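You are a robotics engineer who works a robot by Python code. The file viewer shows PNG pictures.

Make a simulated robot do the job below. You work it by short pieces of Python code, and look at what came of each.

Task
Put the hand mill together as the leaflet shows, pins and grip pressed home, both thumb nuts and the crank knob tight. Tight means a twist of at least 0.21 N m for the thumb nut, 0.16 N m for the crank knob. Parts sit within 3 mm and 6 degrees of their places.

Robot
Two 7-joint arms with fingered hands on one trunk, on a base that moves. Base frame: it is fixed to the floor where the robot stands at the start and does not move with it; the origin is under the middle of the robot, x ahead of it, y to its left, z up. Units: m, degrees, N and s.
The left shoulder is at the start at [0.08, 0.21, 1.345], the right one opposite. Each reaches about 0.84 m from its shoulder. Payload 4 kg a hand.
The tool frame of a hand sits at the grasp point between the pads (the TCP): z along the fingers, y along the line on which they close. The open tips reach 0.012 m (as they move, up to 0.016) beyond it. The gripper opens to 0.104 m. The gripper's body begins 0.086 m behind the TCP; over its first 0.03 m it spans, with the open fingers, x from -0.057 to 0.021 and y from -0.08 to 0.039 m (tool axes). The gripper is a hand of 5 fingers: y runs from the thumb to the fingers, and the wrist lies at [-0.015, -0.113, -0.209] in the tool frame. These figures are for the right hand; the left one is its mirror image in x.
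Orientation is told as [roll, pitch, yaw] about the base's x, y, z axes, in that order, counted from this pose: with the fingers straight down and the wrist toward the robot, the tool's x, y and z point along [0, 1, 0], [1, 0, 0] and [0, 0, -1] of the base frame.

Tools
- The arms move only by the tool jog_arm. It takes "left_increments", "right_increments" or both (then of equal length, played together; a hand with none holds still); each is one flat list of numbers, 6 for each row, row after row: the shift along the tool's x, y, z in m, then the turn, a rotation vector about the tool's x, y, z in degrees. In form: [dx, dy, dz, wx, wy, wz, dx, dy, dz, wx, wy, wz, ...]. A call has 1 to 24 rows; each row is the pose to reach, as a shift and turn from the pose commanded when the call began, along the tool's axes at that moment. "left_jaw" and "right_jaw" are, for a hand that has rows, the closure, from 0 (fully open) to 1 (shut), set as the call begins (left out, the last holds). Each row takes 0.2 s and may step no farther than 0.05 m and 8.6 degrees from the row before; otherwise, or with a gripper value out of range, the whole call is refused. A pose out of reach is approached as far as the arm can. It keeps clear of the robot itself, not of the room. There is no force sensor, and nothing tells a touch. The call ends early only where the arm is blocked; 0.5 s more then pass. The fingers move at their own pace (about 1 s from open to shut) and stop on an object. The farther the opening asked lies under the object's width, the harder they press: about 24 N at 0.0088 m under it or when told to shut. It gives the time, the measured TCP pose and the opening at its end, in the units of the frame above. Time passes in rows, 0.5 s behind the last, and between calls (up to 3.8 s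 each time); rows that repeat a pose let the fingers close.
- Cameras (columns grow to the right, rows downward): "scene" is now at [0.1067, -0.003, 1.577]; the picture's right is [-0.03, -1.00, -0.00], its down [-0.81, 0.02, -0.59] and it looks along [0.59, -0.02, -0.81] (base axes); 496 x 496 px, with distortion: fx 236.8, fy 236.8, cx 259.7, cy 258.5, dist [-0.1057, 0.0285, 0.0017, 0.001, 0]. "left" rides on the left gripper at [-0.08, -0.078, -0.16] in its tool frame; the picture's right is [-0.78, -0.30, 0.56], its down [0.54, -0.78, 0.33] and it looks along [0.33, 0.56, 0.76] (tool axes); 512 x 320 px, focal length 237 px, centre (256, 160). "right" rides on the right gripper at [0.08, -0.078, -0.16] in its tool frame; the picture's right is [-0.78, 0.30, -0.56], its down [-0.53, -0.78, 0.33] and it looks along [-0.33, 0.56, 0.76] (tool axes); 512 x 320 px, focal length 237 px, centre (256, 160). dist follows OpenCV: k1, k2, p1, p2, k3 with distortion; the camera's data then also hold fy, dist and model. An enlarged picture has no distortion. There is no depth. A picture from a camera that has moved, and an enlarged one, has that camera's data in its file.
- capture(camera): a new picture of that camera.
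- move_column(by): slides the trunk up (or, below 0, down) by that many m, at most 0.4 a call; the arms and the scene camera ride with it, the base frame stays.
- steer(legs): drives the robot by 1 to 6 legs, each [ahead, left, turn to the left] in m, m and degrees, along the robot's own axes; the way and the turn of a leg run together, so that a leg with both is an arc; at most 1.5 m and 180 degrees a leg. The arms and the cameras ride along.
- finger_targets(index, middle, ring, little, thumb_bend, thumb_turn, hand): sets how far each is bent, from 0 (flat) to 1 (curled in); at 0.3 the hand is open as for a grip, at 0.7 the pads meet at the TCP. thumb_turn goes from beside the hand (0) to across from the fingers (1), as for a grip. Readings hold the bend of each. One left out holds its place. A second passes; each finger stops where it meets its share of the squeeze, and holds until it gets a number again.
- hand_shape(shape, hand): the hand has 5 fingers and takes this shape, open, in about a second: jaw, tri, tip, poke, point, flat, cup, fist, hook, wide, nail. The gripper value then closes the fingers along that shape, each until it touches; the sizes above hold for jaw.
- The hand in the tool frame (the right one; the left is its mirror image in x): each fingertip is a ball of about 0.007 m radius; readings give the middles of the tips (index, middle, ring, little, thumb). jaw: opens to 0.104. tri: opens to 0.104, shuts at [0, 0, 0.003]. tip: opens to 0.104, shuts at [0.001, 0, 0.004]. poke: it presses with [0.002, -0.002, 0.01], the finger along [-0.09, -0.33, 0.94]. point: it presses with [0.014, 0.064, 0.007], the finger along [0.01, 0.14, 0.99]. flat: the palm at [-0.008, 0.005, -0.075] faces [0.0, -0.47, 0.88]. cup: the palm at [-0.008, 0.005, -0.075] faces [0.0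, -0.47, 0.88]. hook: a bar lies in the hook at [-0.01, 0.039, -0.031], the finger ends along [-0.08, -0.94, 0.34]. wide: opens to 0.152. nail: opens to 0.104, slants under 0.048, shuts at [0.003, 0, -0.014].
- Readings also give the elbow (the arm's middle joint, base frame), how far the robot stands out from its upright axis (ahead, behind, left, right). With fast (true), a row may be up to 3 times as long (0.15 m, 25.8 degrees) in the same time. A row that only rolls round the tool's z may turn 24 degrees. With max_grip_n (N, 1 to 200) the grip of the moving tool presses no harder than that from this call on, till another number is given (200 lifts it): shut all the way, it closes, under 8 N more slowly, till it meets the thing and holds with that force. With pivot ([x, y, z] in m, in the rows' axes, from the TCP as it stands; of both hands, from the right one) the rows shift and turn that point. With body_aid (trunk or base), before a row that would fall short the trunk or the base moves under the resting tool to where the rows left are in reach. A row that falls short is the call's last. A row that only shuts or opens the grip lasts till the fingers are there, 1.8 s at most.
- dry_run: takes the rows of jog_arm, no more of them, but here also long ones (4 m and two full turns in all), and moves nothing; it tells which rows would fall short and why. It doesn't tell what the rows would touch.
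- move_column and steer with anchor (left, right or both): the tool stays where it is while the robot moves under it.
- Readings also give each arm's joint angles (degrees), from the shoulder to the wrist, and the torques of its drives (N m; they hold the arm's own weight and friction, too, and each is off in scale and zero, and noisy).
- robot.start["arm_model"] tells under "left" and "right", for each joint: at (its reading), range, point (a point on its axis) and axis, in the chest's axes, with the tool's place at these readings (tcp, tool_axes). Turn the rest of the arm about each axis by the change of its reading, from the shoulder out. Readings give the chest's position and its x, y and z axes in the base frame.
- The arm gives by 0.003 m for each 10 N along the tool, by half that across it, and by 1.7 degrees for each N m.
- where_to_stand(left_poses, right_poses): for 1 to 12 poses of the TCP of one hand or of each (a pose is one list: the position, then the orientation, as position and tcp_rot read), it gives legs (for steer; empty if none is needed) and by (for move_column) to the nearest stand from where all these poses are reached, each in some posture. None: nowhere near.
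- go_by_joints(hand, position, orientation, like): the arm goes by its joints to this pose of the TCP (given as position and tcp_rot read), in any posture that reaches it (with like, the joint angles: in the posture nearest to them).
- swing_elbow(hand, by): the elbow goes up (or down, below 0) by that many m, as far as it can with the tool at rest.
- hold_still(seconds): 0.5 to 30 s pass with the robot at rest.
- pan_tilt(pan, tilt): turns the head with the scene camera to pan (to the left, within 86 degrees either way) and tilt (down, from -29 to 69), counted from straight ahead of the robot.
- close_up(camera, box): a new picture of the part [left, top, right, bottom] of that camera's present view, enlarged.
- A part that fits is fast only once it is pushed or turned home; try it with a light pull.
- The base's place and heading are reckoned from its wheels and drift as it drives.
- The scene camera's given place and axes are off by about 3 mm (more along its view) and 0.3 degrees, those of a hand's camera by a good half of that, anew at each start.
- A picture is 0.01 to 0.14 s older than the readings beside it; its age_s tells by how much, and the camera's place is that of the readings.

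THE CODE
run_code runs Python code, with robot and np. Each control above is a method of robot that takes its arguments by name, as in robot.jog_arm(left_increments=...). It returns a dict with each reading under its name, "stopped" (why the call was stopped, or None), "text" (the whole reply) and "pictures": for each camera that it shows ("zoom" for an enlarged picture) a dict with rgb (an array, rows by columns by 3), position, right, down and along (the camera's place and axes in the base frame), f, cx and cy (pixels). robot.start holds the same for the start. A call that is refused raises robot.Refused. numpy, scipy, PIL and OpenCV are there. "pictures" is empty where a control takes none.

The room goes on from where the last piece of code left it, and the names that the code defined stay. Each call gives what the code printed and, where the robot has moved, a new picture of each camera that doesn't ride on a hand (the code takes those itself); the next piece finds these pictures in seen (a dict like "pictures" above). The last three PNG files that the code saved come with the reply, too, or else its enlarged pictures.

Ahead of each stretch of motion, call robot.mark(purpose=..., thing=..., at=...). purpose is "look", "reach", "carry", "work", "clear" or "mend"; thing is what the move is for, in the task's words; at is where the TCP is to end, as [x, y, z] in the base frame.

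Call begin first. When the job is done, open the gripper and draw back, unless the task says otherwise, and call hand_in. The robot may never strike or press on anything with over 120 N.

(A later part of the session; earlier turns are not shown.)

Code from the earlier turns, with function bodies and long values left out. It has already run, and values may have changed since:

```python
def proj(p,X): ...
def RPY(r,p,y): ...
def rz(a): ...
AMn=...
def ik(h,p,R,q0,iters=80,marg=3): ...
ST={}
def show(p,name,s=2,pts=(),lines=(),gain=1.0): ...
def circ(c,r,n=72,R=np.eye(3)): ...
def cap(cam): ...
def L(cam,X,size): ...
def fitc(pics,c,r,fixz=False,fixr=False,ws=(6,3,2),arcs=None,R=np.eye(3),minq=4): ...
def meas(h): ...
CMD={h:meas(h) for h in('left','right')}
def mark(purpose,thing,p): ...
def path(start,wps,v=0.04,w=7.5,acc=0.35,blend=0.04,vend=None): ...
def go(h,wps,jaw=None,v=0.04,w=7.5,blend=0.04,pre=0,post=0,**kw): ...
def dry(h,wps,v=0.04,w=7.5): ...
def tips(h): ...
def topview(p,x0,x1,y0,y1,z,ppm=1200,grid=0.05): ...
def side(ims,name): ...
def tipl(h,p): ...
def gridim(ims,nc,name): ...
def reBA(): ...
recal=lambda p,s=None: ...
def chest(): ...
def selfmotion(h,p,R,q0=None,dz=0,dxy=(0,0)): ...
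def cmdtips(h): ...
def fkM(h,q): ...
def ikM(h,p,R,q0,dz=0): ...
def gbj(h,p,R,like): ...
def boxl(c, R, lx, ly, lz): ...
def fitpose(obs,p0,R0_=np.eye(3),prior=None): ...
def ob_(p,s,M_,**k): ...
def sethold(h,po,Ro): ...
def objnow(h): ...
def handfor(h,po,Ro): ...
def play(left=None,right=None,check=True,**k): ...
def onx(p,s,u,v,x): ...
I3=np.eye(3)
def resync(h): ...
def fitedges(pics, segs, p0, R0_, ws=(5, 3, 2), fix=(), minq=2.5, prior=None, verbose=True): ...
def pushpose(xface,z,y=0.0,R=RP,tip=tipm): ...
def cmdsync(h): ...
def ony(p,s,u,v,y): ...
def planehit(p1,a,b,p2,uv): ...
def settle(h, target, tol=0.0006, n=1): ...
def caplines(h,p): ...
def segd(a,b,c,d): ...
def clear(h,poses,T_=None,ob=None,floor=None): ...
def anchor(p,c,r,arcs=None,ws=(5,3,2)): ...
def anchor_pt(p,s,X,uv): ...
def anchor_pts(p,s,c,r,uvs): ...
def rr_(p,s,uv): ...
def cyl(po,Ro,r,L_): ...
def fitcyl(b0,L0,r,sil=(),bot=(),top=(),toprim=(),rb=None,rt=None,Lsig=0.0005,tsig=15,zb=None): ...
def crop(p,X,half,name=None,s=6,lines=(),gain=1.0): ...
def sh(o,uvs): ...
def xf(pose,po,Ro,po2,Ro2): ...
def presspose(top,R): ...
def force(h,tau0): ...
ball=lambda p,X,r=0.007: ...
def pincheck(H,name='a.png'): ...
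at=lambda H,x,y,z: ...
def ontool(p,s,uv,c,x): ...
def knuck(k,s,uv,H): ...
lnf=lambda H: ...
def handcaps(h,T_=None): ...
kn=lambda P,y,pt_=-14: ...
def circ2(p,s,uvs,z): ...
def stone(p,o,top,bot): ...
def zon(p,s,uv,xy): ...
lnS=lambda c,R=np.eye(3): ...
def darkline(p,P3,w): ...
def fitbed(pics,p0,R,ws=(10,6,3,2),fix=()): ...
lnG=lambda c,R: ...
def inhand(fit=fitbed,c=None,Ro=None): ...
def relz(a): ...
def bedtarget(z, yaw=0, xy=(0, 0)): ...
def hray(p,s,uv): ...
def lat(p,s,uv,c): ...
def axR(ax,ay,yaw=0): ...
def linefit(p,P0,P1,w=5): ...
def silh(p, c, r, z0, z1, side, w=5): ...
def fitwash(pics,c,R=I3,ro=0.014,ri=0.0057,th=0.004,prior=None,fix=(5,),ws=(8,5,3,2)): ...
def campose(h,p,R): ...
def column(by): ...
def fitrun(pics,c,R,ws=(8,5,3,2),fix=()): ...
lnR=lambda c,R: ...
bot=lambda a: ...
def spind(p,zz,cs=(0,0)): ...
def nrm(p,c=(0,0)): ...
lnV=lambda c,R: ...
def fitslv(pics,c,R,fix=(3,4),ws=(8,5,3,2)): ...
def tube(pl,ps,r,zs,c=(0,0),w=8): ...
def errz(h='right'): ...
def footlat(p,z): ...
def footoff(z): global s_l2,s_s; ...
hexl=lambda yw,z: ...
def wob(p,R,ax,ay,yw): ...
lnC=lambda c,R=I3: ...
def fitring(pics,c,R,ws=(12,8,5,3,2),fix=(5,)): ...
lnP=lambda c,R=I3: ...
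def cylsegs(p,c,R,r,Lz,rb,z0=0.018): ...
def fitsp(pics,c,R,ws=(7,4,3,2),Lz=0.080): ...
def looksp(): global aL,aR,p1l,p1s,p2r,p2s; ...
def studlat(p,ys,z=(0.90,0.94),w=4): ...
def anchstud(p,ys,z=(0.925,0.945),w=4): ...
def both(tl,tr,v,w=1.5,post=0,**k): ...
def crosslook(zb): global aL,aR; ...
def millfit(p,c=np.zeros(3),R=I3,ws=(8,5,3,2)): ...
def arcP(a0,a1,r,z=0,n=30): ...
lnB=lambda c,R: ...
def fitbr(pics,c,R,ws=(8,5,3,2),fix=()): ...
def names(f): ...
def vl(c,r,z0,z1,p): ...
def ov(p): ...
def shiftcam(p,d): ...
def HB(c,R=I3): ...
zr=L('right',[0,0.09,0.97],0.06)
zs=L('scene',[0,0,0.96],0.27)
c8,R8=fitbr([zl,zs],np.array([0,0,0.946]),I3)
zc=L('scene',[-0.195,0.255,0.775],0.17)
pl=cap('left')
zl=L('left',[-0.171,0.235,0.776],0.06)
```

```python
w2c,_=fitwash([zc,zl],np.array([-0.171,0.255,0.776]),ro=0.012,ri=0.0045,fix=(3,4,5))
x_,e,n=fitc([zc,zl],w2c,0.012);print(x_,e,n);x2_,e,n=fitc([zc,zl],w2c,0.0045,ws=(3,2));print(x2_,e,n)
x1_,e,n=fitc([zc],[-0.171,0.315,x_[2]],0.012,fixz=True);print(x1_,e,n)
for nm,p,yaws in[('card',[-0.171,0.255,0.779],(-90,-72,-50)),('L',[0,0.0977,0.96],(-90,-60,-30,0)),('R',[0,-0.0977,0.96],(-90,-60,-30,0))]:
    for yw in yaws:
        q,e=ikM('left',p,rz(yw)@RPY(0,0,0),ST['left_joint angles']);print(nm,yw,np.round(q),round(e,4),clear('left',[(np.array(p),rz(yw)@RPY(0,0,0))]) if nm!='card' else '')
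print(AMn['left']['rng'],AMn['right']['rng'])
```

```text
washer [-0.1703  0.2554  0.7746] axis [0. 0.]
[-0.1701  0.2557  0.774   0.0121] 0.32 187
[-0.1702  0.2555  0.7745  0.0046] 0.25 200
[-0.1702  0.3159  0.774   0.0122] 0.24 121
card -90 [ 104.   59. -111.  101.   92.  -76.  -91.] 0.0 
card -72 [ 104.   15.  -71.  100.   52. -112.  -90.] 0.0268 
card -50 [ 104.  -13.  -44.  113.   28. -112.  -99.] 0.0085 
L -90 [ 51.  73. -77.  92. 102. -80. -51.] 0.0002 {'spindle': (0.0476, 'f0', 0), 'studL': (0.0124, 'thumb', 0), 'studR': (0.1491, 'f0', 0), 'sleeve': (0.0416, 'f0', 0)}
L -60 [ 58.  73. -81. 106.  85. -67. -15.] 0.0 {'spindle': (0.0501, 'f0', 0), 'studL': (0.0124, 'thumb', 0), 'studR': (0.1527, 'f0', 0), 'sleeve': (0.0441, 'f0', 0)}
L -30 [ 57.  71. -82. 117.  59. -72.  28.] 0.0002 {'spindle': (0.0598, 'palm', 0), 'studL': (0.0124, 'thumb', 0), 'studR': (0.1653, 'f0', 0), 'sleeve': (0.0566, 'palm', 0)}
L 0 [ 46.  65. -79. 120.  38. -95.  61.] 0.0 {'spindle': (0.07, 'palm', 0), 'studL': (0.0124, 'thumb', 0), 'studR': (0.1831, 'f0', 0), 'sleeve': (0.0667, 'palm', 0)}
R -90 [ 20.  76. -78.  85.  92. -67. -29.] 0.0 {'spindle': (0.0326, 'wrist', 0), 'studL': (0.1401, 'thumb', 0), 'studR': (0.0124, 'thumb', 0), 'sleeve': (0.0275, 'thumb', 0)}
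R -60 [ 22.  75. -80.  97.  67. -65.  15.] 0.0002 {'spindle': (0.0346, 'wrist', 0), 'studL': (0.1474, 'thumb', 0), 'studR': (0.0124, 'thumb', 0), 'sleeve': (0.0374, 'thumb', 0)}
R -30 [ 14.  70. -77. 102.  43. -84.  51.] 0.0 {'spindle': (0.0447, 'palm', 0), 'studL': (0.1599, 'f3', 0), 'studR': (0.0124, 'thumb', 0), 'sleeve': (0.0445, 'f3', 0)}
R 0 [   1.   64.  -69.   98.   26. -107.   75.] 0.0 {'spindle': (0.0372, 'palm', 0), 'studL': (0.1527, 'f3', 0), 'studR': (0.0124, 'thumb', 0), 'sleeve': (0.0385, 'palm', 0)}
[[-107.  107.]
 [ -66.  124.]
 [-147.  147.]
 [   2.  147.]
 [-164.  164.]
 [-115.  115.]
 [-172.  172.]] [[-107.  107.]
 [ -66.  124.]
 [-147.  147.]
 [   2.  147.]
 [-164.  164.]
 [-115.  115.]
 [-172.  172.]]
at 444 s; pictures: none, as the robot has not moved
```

```python
def marg(h,q): rg=AMn[h]['rng'];return round(float(np.min(np.minimum(q-rg[:,0],rg[:,1]-q))),0)
def bestik(h,p,R,q0,dz=0,dxy=(0,0)):
    Rc_,pc=chest();pc=pc+[dxy[0],dxy[1],dz];pl=Rc_.T@(np.array(p)-pc);Rl=Rc_.T@R;best=None
    for m in(25,18,12,7,3):
        q,e,Ps=ik(h,pl,Rl,q0,marg=m,iters=150)
        if e<1e-3: return m,np.round(q),np.round(Rc_@Ps[3]+pc,2)
    return None
q0=ST['left_joint angles']
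for dz in(0,0.08):
  for nm,p in[('w2',[-0.170,0.2556,0.777]),('w1',[-0.170,0.316,0.777]),('n1',[-0.222,0.248,0.777]),('n2',[-0.231,0.208,0.777])]:
    for yw in(-120,-105,-90,-75):
        print(dz,nm,yw,bestik('left',p,rz(yw)@RPY(0,0,0),q0,dz))
```

```text
0 w2 -120 (25, array([  82.,   75., -120.,   95.,  109.,  -73., -113.]), array([-0.34,  0.47,  1.12]))
0 w2 -105 (18, array([  89.,   74., -120.,   97.,  109.,  -67., -104.]), array([-0.38,  0.47,  1.11]))
0 w2 -90 (3, array([ 104.,   58., -110.,  101.,   92.,  -77.,  -91.]), array([-0.45,  0.42,  1.03]))
0 w2 -75 None
0 w1 -120 (18, array([  89.,   70., -112.,   87.,  103.,  -86., -121.]), array([-0.38,  0.46,  1.09]))
0 w1 -105 (18, array([  88.,   81., -124.,   89.,  120.,  -68., -117.]), array([-0.37,  0.47,  1.15]))
0 w1 -90 None
0 w1 -75 None
0 n1 -120 (18, array([  88.,   79., -128.,  104.,  108.,  -66., -113.]), array([-0.37,  0.47,  1.14]))
0 n1 -105 (12, array([  95.,   80., -129.,  106.,  110.,  -59., -106.]), array([-0.41,  0.47,  1.15]))
0 n1 -90 (7, array([ 100.,   82., -132.,  108.,  112.,  -50.,  -99.]), array([-0.43,  0.47,  1.16]))
0 n1 -75 None
0 n2 -120 (18, array([  89.,   74., -127.,  109.,  101.,  -66., -104.]), array([-0.37,  0.47,  1.12]))
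0 n2 -105 (12, array([  95.,   76., -130.,  111.,  102.,  -57.,  -97.]), array([-0.41,  0.47,  1.13]))
0 n2 -90 (7, array([ 100.,   79., -134.,  114.,  102.,  -47.,  -89.]), array([-0.43,  0.46,  1.14]))
0 n2 -75 None
0.08 w2 -120 (25, array([  82.,   61., -121.,   82.,   99.,  -73., -119.]), array([-0.35,  0.44,  1.13]))
0.08 w2 -105 (18, array([  89.,   61., -122.,   85.,  100.,  -66., -110.]), array([-0.38,  0.44,  1.13]))
0.08 w2 -90 (3, array([ 103.,   51., -116.,   88.,   87.,  -71., -100.]), array([-0.44,  0.4 ,  1.08]))
0.08 w2 -75 (3, array([ 104.,   -4.,  -54.,   92.,   29., -110., -119.]), array([-0.38,  0.14,  0.97]))
0.08 w1 -120 (25, array([  82.,   66., -122.,   74.,  106.,  -75., -129.]), array([-0.34,  0.45,  1.15]))
0.08 w1 -105 (18, array([  88.,   66., -123.,   76.,  109.,  -69., -121.]), array([-0.37,  0.45,  1.15]))
0.08 w1 -90 (3, array([ 104.,   48., -106.,   79.,   86.,  -81., -110.]), array([-0.44,  0.39,  1.07]))
0.08 w1 -75 (7, array([ 100.,   11.,  -53.,   83.,   41., -108., -116.]), array([-0.39,  0.21,  0.97]))
0.08 n1 -120 (12, array([  94.,   59., -126.,   91.,   91.,  -74., -117.]), array([-0.4 ,  0.44,  1.12]))
0.08 n1 -105 (12, array([  95.,   67., -133.,   93.,  102.,  -58., -111.]), array([-0.4 ,  0.45,  1.16]))
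0.08 n1 -90 None
0.08 n1 -75 None
0.08 n2 -120 (12, array([  94.,   57., -128.,   96.,   86.,  -71., -111.]), array([-0.4 ,  0.43,  1.11]))
0.08 n2 -105 (12, array([  95.,   64., -135.,   98.,   95.,  -56., -103.]), array([-0.4 ,  0.45,  1.14]))
0.08 n2 -90 (7, array([ 100.,   66., -140.,  101.,   97.,  -45.,  -96.]), array([-0.43,  0.45,  1.16]))
0.08 n2 -75 (12, array([  27.,  -18.,   17.,  104.,   38., -103., -115.]), array([-0.47,  0.12,  0.99]))
at 444 s; pictures: none, as the robot has not moved
```

```python
pO=np.array([-0.07,-0.275,1.0]);RO=rz(65)@RPY(0,-22,0)
cp=campose('right',pO,RO);print(np.round(cp['position'],3),[np.round(proj(cp,X)) for X in([0,0.0977,0.96],[0,-0.0977,0.96],[0,0,1.04])])
pc,Rc0=CMD['right']
wr=[(pc+[0,-0.035,0.045],Rc0),(pc+[-0.01,-0.15,0.085],rz(20)@RPY(18,-6,0)),(pO,RO)]
psr=path(CMD['right'],wr,0.04,7.5,blend=0.04)
print(clear('right',psr));dry('right',wr)
RW=rz(-115)@RPY(0,0,0)
wl=[(np.array([-0.15,0.27,0.92]),rz(-100)@RPY(0,-7,0)),(np.array([-0.1702,0.2556,0.803]),RW)]
dry('left',wl);print(np.round(tips('left'),3),ST['left_fingertips'])
```

```text
[-0.198 -0.361  1.119] [array([217.,  54.]), array([240., 120.]), array([256.,  44.])]
{'spindle': (0.0164, 'palm', 0), 'studL': (0.0981, 'f0', 0), 'studR': (0.0319, 'f3', 0), 'sleeve': (0.0125, 'f1', 0)}
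14 rows: every row is in reach
right fingertips at the last pose, as now bent (base frame): [[0.738, 0.036, 1.014], [0.759, 0.101, 1.055], [0.746, 0.111, 1.06], [0.736, 0.119, 1.064], [0.772, 0.111, 0.982]]
11 rows: every row is in reach
left fingertips at the last pose, as now bent (base frame): [[0.868, -0.433, 0.799], [0.848, -0.455, 0.85], [0.832, -0.451, 0.858], [0.822, -0.448, 0.865], [0.848, -0.479, 0.8]]
[[-0.072  0.224  1.005]
 [-0.083  0.268  1.042]
 [-0.071  0.28   1.047]
 [-0.062  0.289  1.053]
 [-0.092  0.266  0.986]] [[0.0002, 0.0252, 0.004], [0.0088, -0.0029, -0.0471], [0.0252, -0.0062, -0.0547], [0.0363, -0.008, -0.0615], [-0.0001, -0.0249, 0.0037]]
at 444 s; pictures: scene
```

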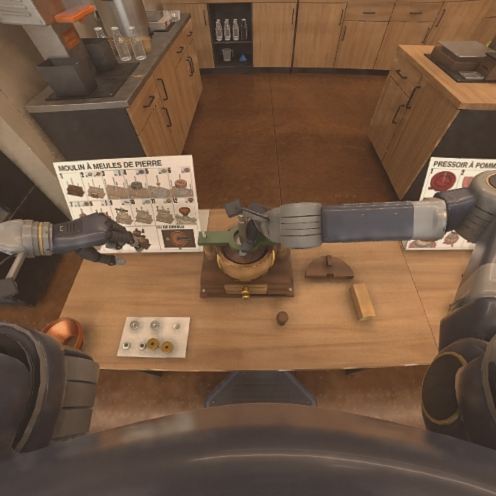

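```python
mark('clear','green bridge',pO)
a=[CMD['right']]*3+psr
b=path(CMD['left'],wl,0.04,7.5,blend=0.05)
n=max(len(a),len(b)+3)
play(right=a[:3],rj=0.0)
mark('reach','steel washer',[-0.1702,0.2556,0.777])
n=max(len(psr),len(b))
play(right=psr+[psr[-1]]*(n-len(psr)),left=b+[b[-1]]*(n-len(b)))
zl=L('left',[-0.170,0.2556,0.775],0.07);zs=L('scene',[-0.170,0.2556,0.785],0.1)
x_,e,n=fitc([zl],[-0.1702,0.2556,0.7742],0.0121,fixz=True);print(x_,e,n)
x_,e,n=fitc([zl],[-0.1702,0.2556,0.7742],0.0121,fixr=True);print(x_,e,n)
print(np.round(tips('left')[[0,4]],4))
show(zl,'a_l.png',lines=[circ(x_[:3],x_[3])],pts=tips('left')[[0,4]]);show(zs,'a_s.png',pts=tips('left')[[0,4]])
zb=L('scene',[0,0,0.95],0.27);c8,R8=fitbr([zb,cap('right')],np.array([0,0,0.946]),I3);show(zb,'a_b.png',lines=lnB(c8,R8))
```

```text
R [-0.0012  0.0025  0.9448] [26.  -0.1 -0.1] err mm [-0.1 -0.3  1. ] deg [ 0.1  0.3 -0. ] w 0.0978 elb [-0.12 -0.4   1.17]
L [-0.1691  0.2528  0.8033] [   0.    -0.2 -114.9] err mm [ 1.1 -2.8  0.3] deg [-0.2  0.1  0.1] w 0.0356 elb [-0.4   0.42  1.02]
R [-0.0687 -0.2755  1.0006] [  0.3 -21.8  64.9] err mm [ 1.3 -0.5  0.6] deg [-0.1  0.3  0. ] w 0.0978 elb [-0.41 -0.53  1.08]
[-0.1697  0.2547  0.7742  0.012 ] 0.49 121
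[-0.1692  0.2534  0.772   0.0121] 0.49 121
[[-0.1795  0.2298  0.7994]
 [-0.1587  0.2754  0.7995]]
bridge [-0.0003 -0.0011  0.9472] yaw 0.2 axis [ 0.4 -0.3] holes [-0.0006  0.0966  0.9478] [ 0.0001 -0.0988  0.9467]
at 457 s; pictures: scene, a_l.png, a_s.png, a_b.png
```

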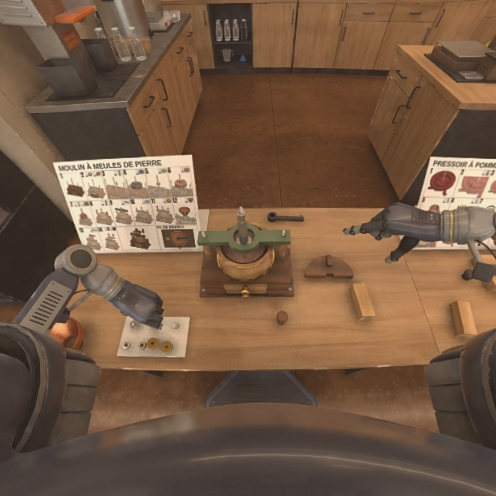

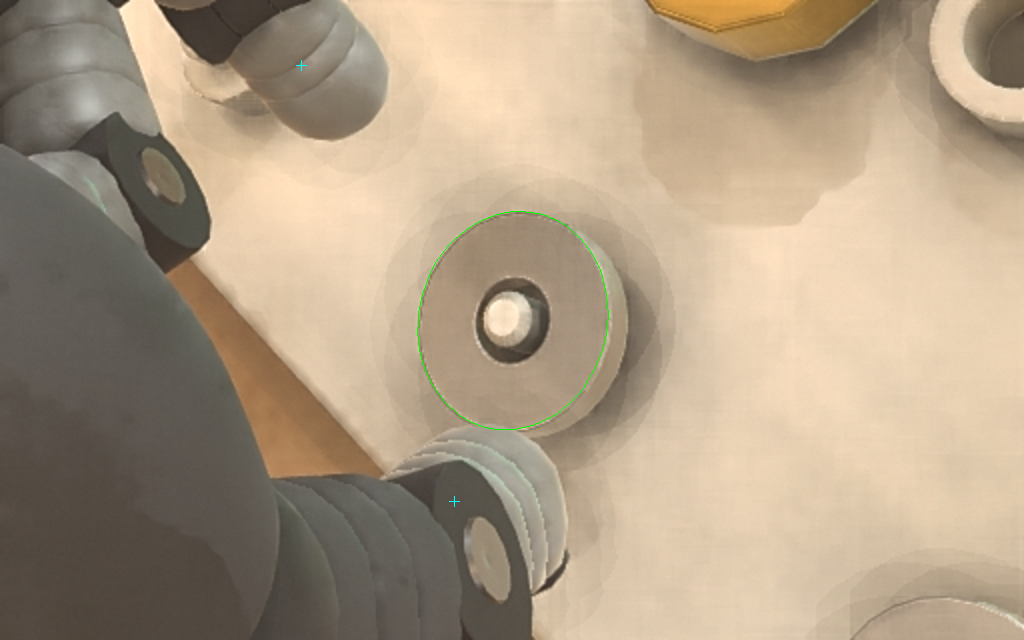

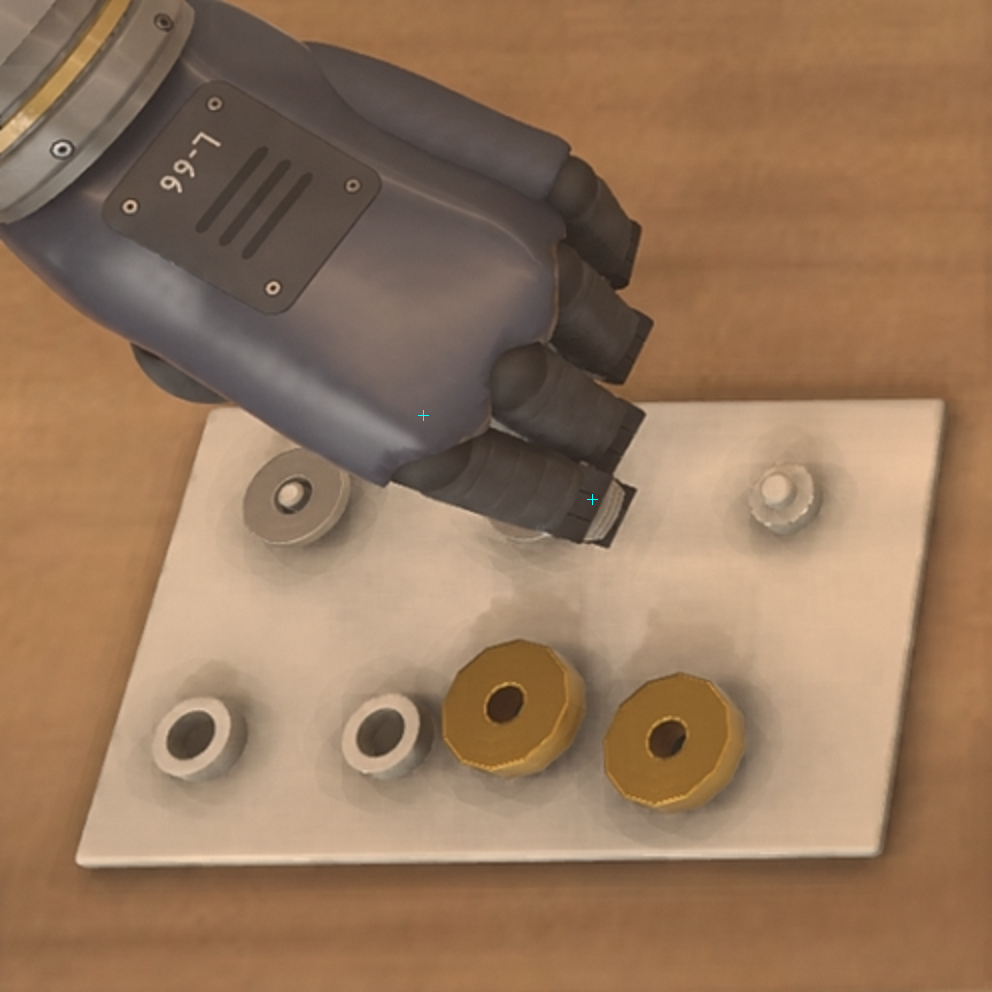

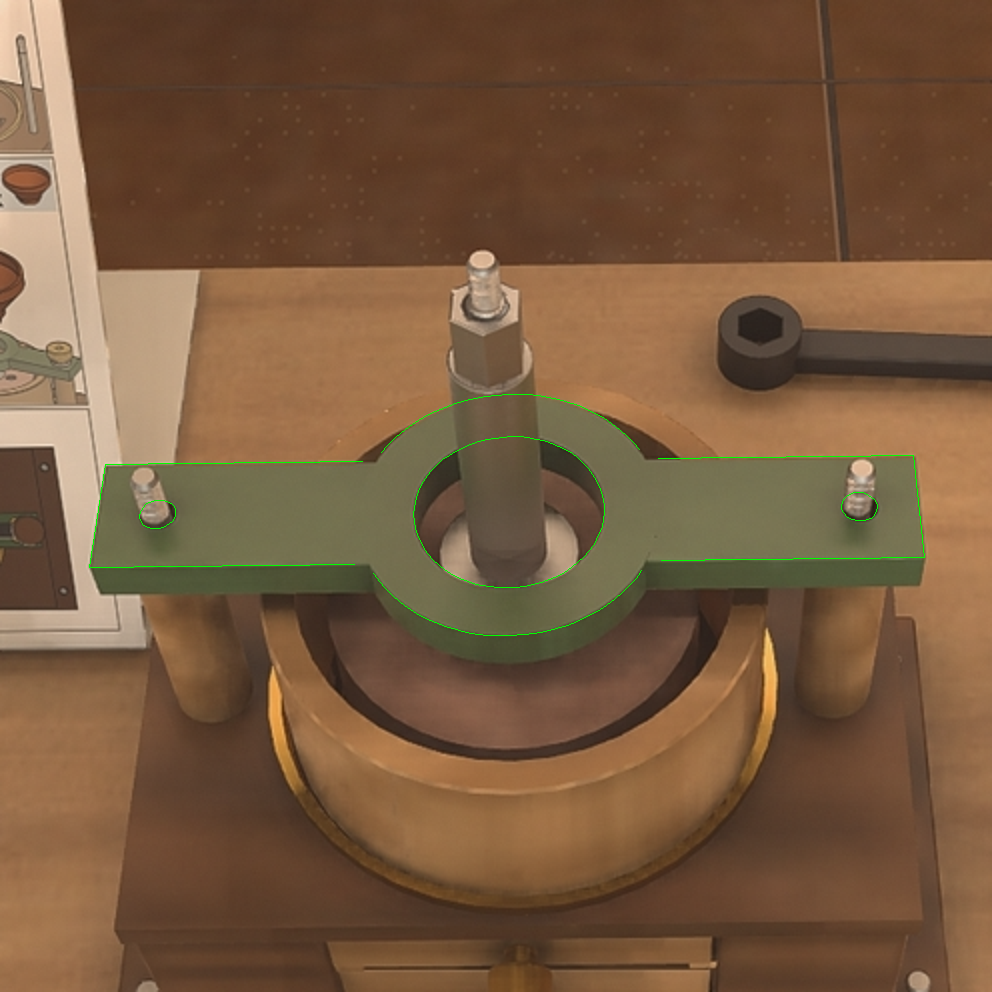

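```python
go('left',[([-0.1703,0.2562,0.7768],RW)],v=0.014)
zl=L('left',[-0.170,0.2556,0.775],0.07)
x_,e,n=fitc([zl],[-0.1702,0.2556,0.7742],0.0121,fixz=True);print(x_,e,n)
t=tips('left')[[0,4]];print(np.round(t,4),np.round(t.mean(0),4),np.round(RW.T@(x_[:3]-t.mean(0))*1000,1))
show(zl,'a_l.png',lines=[circ(x_[:3],x_[3])],pts=t)
```

```text
L [-0.1694  0.2555  0.7779] [   0.    -0.2 -114.9] err mm [ 0.9 -0.7  1.1] deg [-0.2  0.1  0.1] w 0.036 elb [-0.4   0.42  1.01]
[-0.1694  0.2552  0.7742  0.0129] 0.89 106
[[-0.1798  0.2325  0.774 ]
 [-0.159   0.2781  0.7741]] [-0.1694  0.2553  0.7741] [ 0.   0.1 -0.1]
at 462 s; pictures: scene, a_l.png
```

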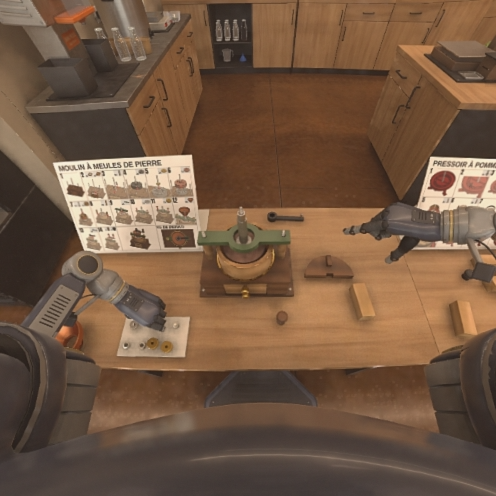

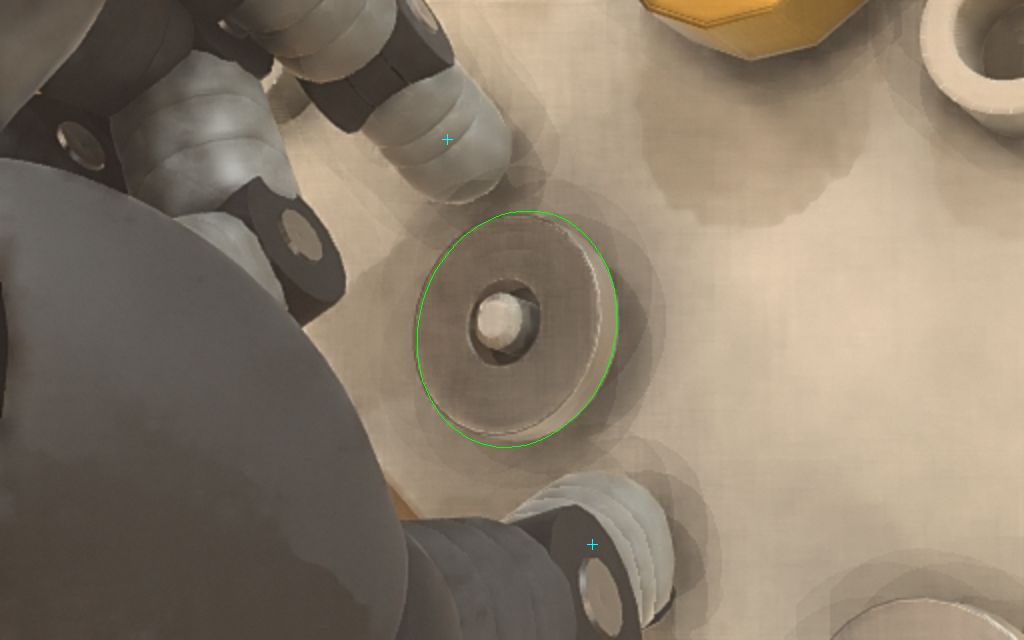

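```python
pw=CMD['left'][0]+[0,0,-0.0006]
play(left=[(pw,RW)]*3,lj=0.84,max_grip_n=9)
zl=L('left',[-0.170,0.2556,0.775],0.07);show(zl,'a_l.png')
t=tips('left')[[0,4]];print(np.round(t,4))
```

```text
L [-0.1699  0.2556  0.7776] [   0.    -0.3 -114.9] err mm [ 0.4 -0.6  1.4] deg [-0.3  0.1  0.1] w 0.0218 elb [-0.4   0.42  1.01]
[[-0.1768  0.241   0.7742]
 [-0.1631  0.2698  0.7757]]
at 466 s; pictures: scene, a_l.png
```

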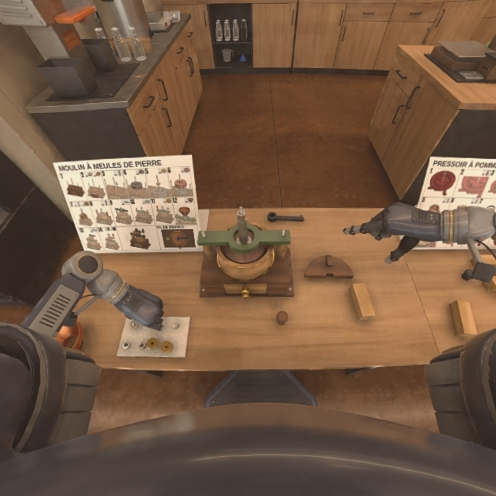

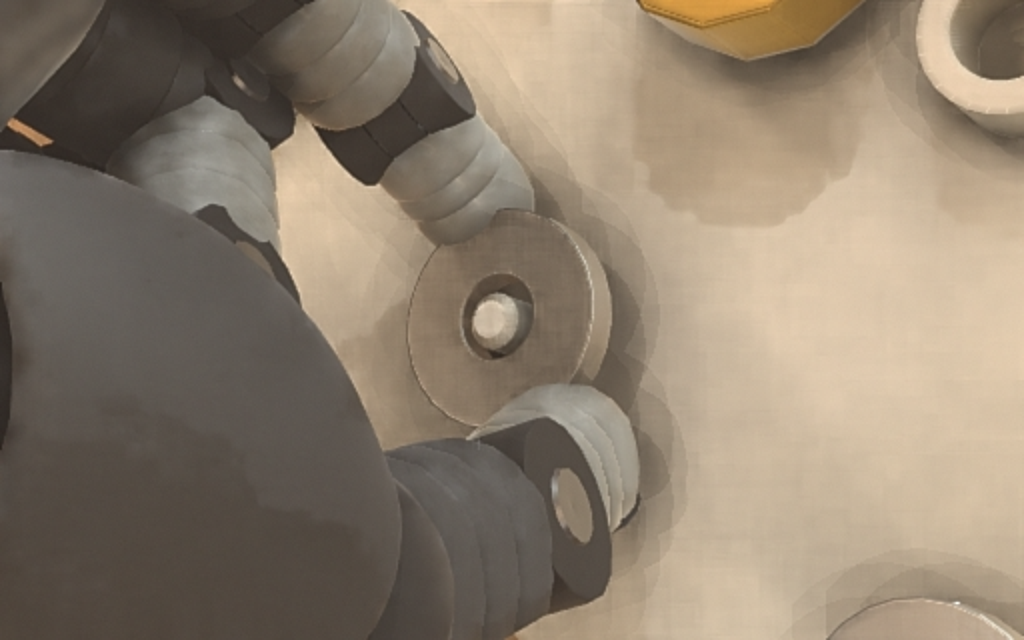

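```python
mark('carry','steel washer',[0,-0.0977,0.955])
go('left',[(pw+[0,0,0.03],RW)],v=0.014)
zl=L('left',meas('left')[0],0.07)
p,R=meas('left');cw,Rw=fitwash([zl],p+[0,0,-0.0034],ro=0.0121,ri=0.0046,prior=5,ws=(10,5,3,2));print('in hand',np.round(R.T@(cw-p),4))
show(zl,'a_l.png',lines=[circ(cw,0.0121,R=Rw),circ(cw,0.0046,R=Rw)])
```

```text
L [-0.1706  0.2546  0.8041] [   0.    -0.2 -114.9] err mm [-0.3 -1.6 -2.1] deg [-0.2  0.1  0.1] w 0.0217 elb [-0.4   0.42  1.02]
washer [-0.1701  0.2558  0.8036] axis [ 0.5 -0.7]
in hand [-0.0001 -0.0013  0.0005]
at 468 s; pictures: scene, a_l.png
```

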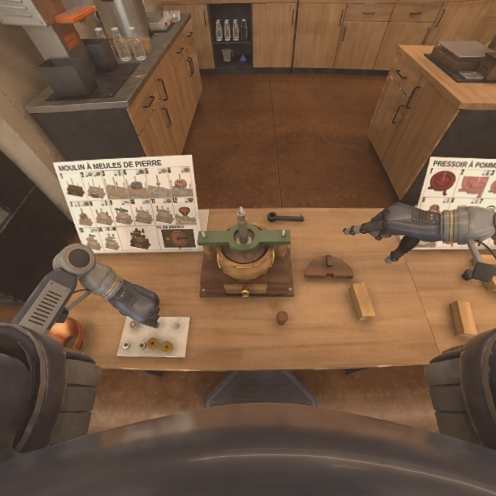

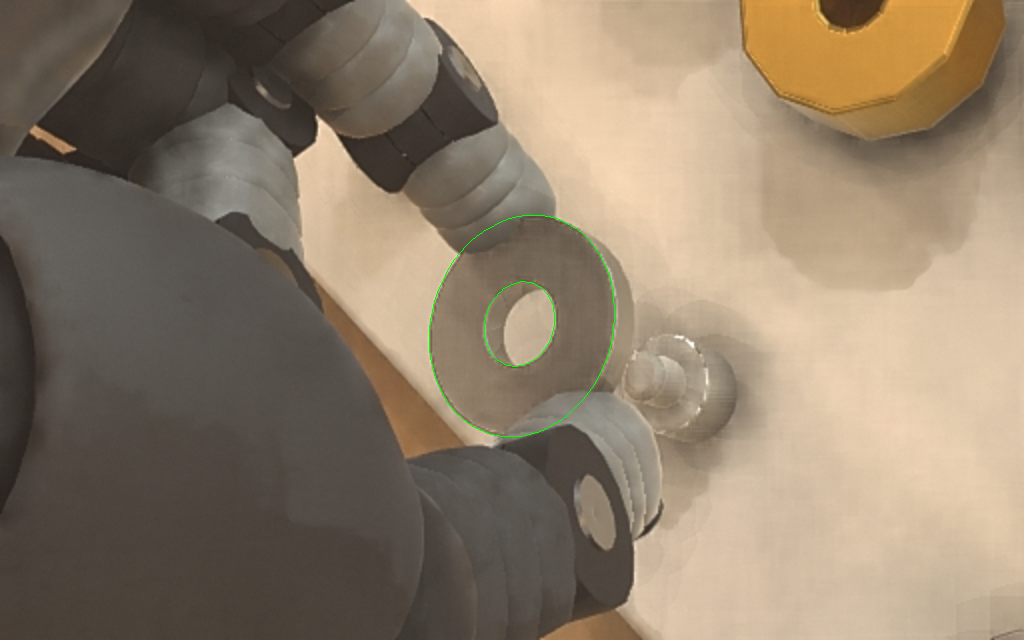

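```python
RS=rz(-88)@RPY(0,0,0);hw=np.array([0,-0.0008,0.0015])
pt=np.array([0,-0.0977,0.9735])-RS@hw
wl=[([-0.16,0.21,0.93],rz(-108)@RPY(0,0,0)),([-0.115,0.0,0.99],rz(-90)@RPY(0,0,0)),([-0.075,-0.10,0.995],RS),(pt+[0,0,0.014],RS),(pt,RS)]
ps_=path(CMD['left'],wl,0.04,7.5,blend=0.03);print(clear('left',ps_[:-2]),len(ps_))
hc=handcaps('right',None);pR,RR=CMD['right'];obR={n+str(i):(pR+RR@a,pR+RR@b,r) for i,(n,a,b,r) in enumerate(hc)}
print(min(v for v in clear('left',ps_,ob=obR).values()))
play(left=ps_)
def lookstud(h,ys,z=0.967,sz=0.06):
    o='right' if h=='left' else 'left';X=[0,ys,z]
    return L(h,X,sz),L(o,X,sz),L('scene',X,sz)
za,zo,zs=lookstud('left',-0.0977)
p,R=meas('left');cw=p+R@hw
for z_,nm in((za,'a'),(zo,'b'),(zs,'c')): show(z_,f'a_{nm}.png',lines=[circ(cw,0.0121),circ(cw,0.0046),circ([0,-0.0977,0.9635],0.003)]+vl([0,-0.0977],0.004,0.947,0.9635,z_))
```

```text
{'spindle': (0.0396, 'thumb', 14), 'studL': (0.1039, 'f3', 6), 'studR': (0.0208, 'thumb', 14), 'sleeve': (0.0364, 'thumb', 14)} 17
(0.0757, 'f0', 13)
L [-0.0001 -0.099   0.9755] [  0.2   0.  -88.2] err mm [-0.1 -0.5  0.5] deg [ 0.  -0.2 -0.2] w 0.0217 elb [-0.1   0.29  1.11]
at 477 s; pictures: scene, a_a.png, a_b.png, a_c.png
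```

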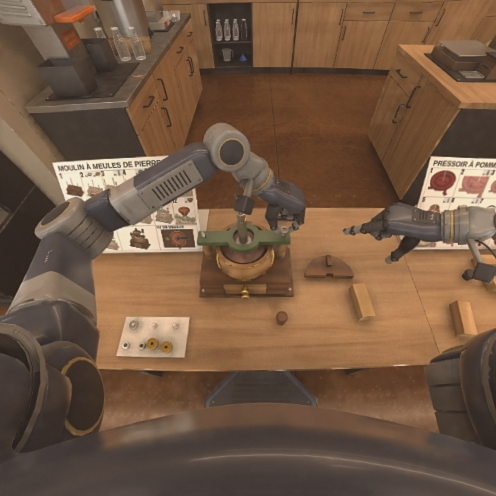

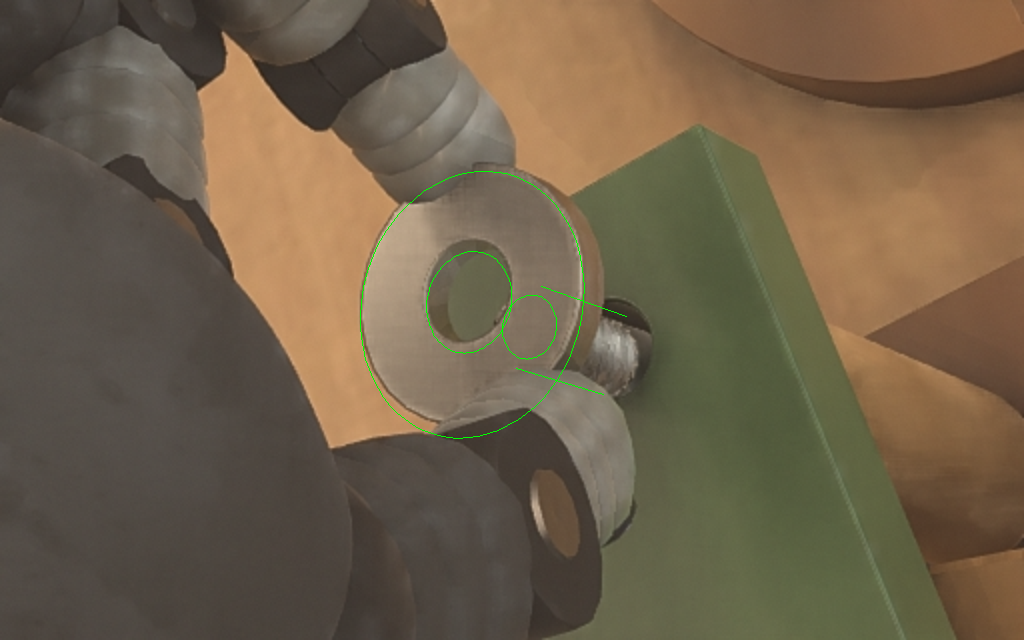

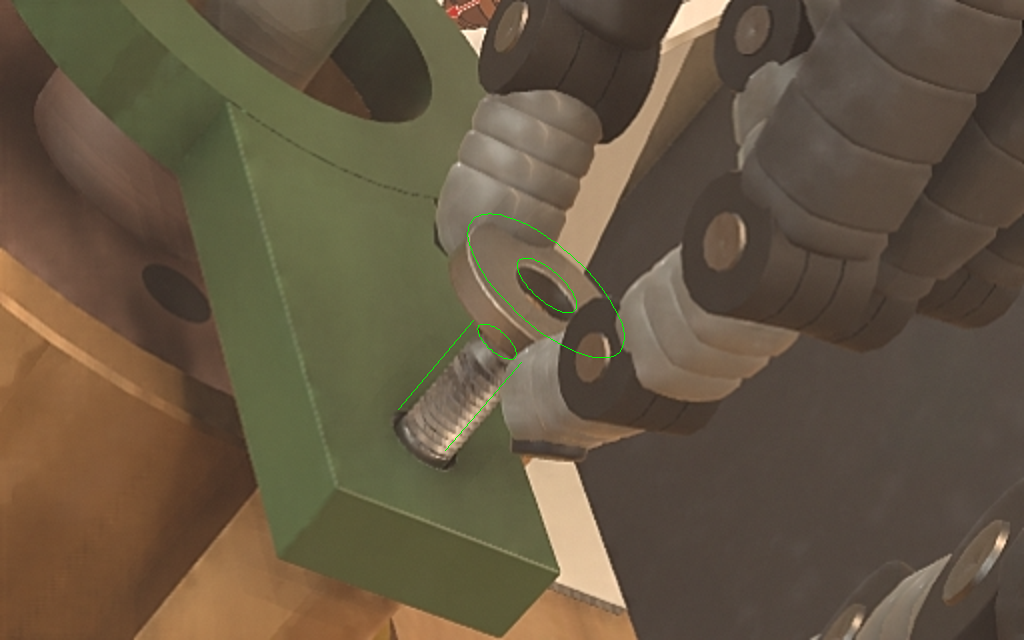

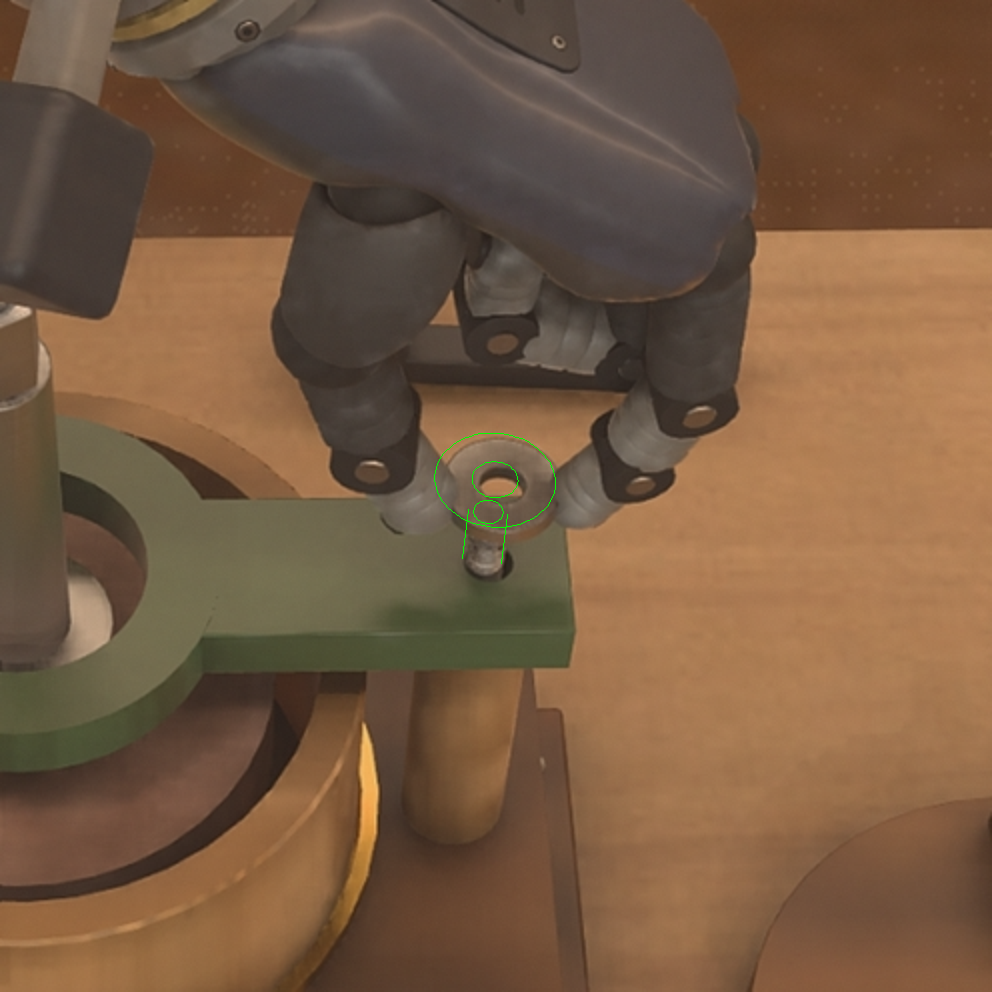

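```python
def anch2(p,ys,zz=(0.949,0.957),w=7):
    m=studlat(p,ys,zz,w);print(' stud lat',np.round(np.array(m)*1000,2));return shiftcam(p,np.r_[nrm(p,[0,ys])*m[0],0])
ys=-0.0977
zo2=anch2(zo,ys,(0.949,0.958),w=8);zs2=anch2(zs,ys,(0.948,0.954),w=4)
def fitw2(pics,c,R=I3,ro=0.0121,ri=0.0046,ws=(8,5,3,2)):
    segs=[]
    for p in pics:
        az=np.degrees(np.arctan2(*(p['position'][:2]-c[:2])[::-1]))
        segs.append([arcP(az+100,az+260,ro,0,40),circ([0,0,0],ri,50)])
    c,R=fitedges(pics,segs,c,R,ws=ws,fix=(5,),prior=3,minq=3,verbose=False)
    print('washer',np.round(c,4),'axis',np.round(np.degrees(R[:2,2]),1));return c,R
c1,R1=fitw2([zo2,zs2],cw+[0,-0.0005,-0.001]);c2,R2=fitw2([zo,zs,za],cw+[0,-0.0005,-0.001]);c3,R3=fitw2([za],cw+[0,-0.0005,-0.001])
for z_,nm in((za,'a'),(zo2,'b'),(zs2,'c')): show(z_,f'a_{nm}.png',lines=[circ(c1,0.0121,R=R1),circ(c1,0.0046,R=R1),circ([0,-0.0977,0.9635],0.003)]+vl([0,-0.0977],0.004,0.947,0.9635,z_))
```

```text
stud lat [-1.04  7.69  0.14  0.56]
 stud lat [-0.41  7.79  0.26  0.71]
washer [-0.0015 -0.0992  0.9738] axis [0.  1.3]
washer [-0.0003 -0.0994  0.9734] axis [ 1.  -0.2]
washer [-0.0017 -0.098   0.9763] axis [ 0.6 -3.1]
at 477 s; pictures: a_a.png, a_b.png, a_c.png
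```

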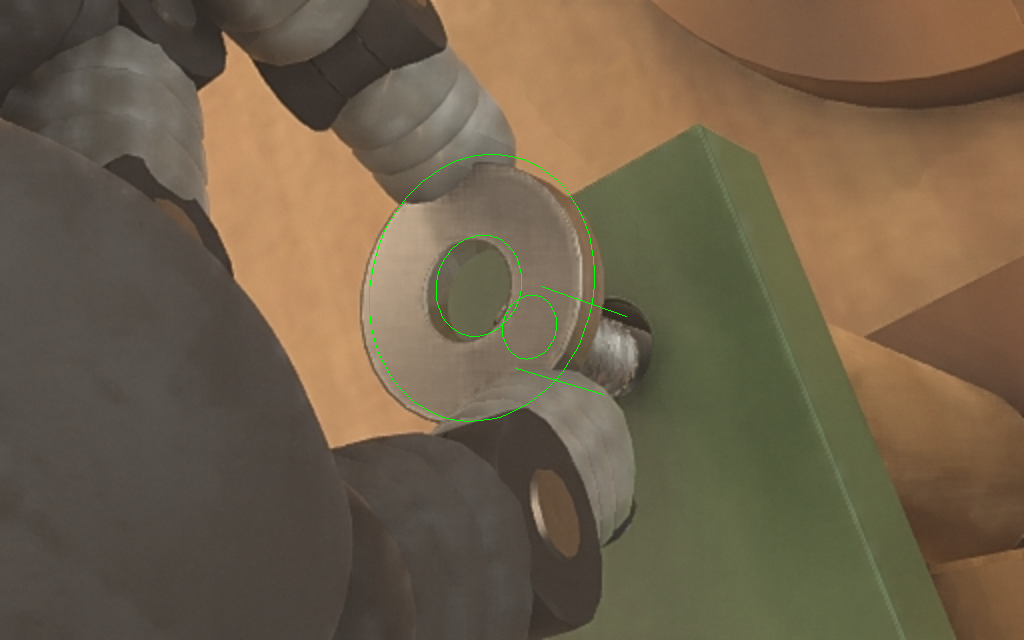

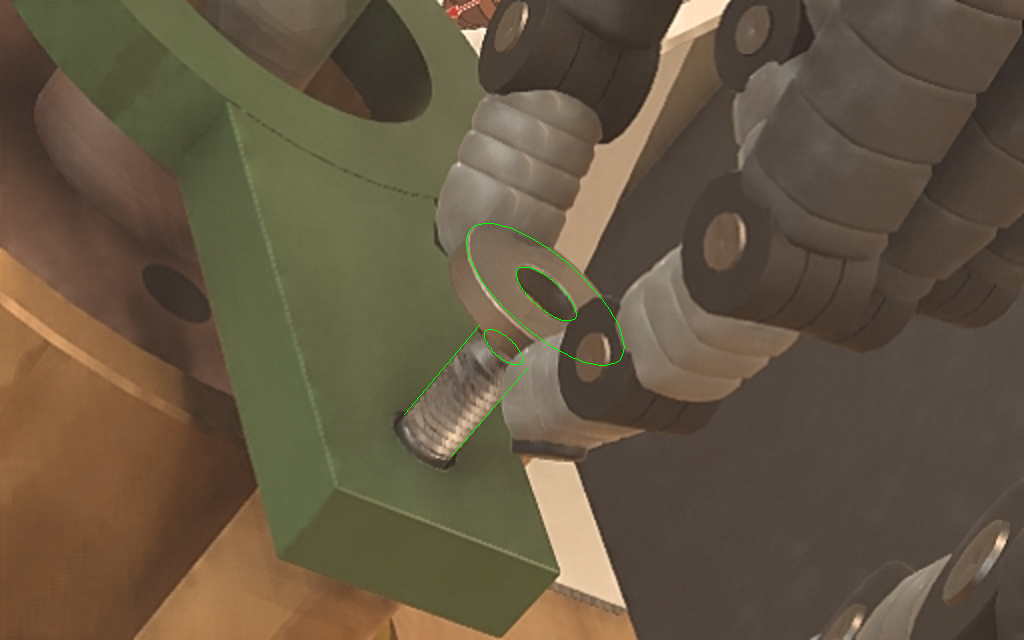

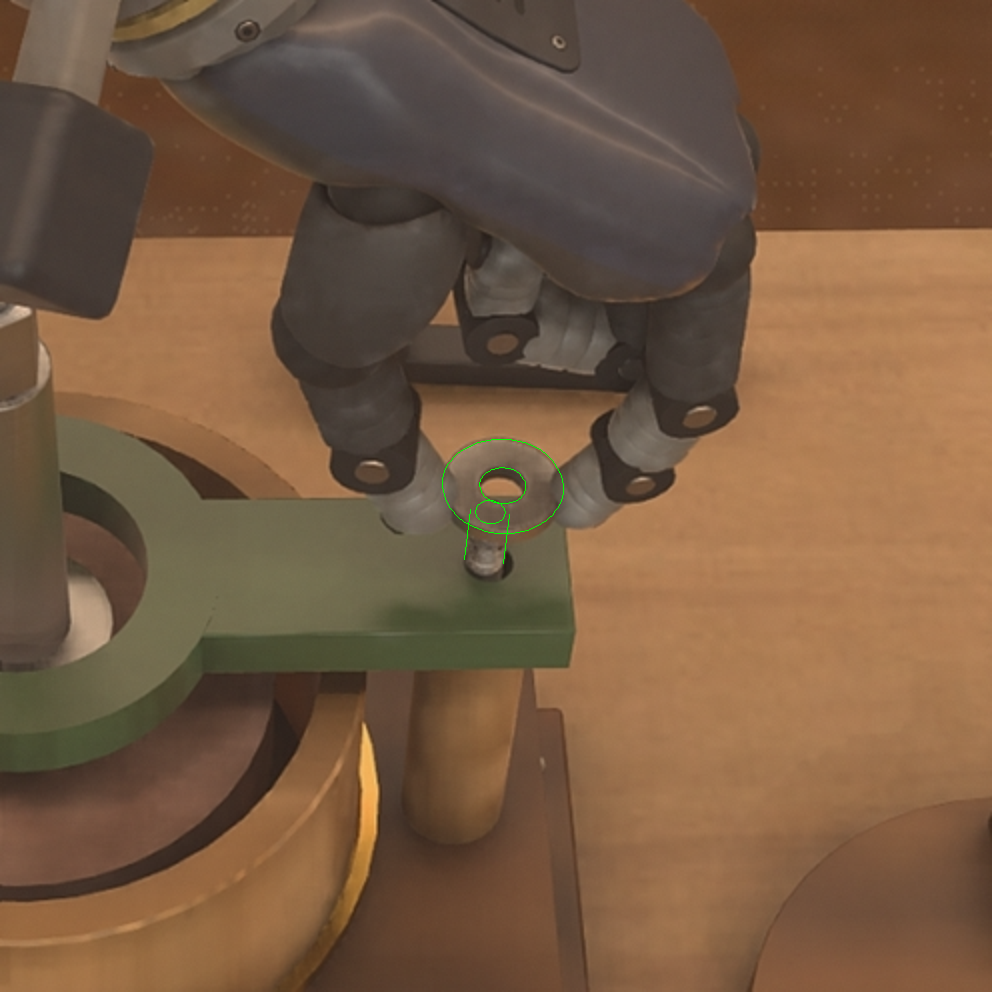

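```python
def measw(h,ys,cguess,ro=0.0121,ri=0.0046,zzo=(0.949,0.956),zzs=(0.948,0.953),save=True):
    za,zo,zs=lookstud(h,ys,cguess[2]-0.006)
    zo2=anch2(zo,ys,zzo,w=8);zs2=anch2(zs,ys,zzs,w=4)
    c1,R1=fitw2([zo2,zs2],np.array(cguess,float),ro=ro,ri=ri)
    if save:
        for z_,nm in((za,'a'),(zo2,'b'),(zs2,'c')): show(z_,f'a_{nm}.png',lines=[circ(c1,ro,R=R1),circ(c1,ri,R=R1),circ([0,ys,0.9635],0.003)]+vl([0,ys],0.004,0.947,0.9635,z_))
    return c1,R1
p0=CMD['left'][0];p1=p0+[0.0012,0.0015,-0.004]
play(left=[(p0+[0.001,0.0013,-0.002],RS),(p1,RS)])
c1,R1=measw('left',ys,[0,ys,0.9698])
```

```text
L [-0.0002 -0.0965  0.9706] [  0.2   0.  -88.2] err mm [-1.4  0.5 -0.4] deg [ 0.  -0.2 -0.2] w 0.0214 elb [-0.11  0.28  1.1 ]
 stud lat [-0.92  7.4   0.12  0.73]
 stud lat [-0.16  8.1   0.36  0.3 ]
washer [ 0.0001 -0.0985  0.9689] axis [-1.9  0.6]
at 482 s; pictures: scene, a_a.png, a_b.png, a_c.png
```

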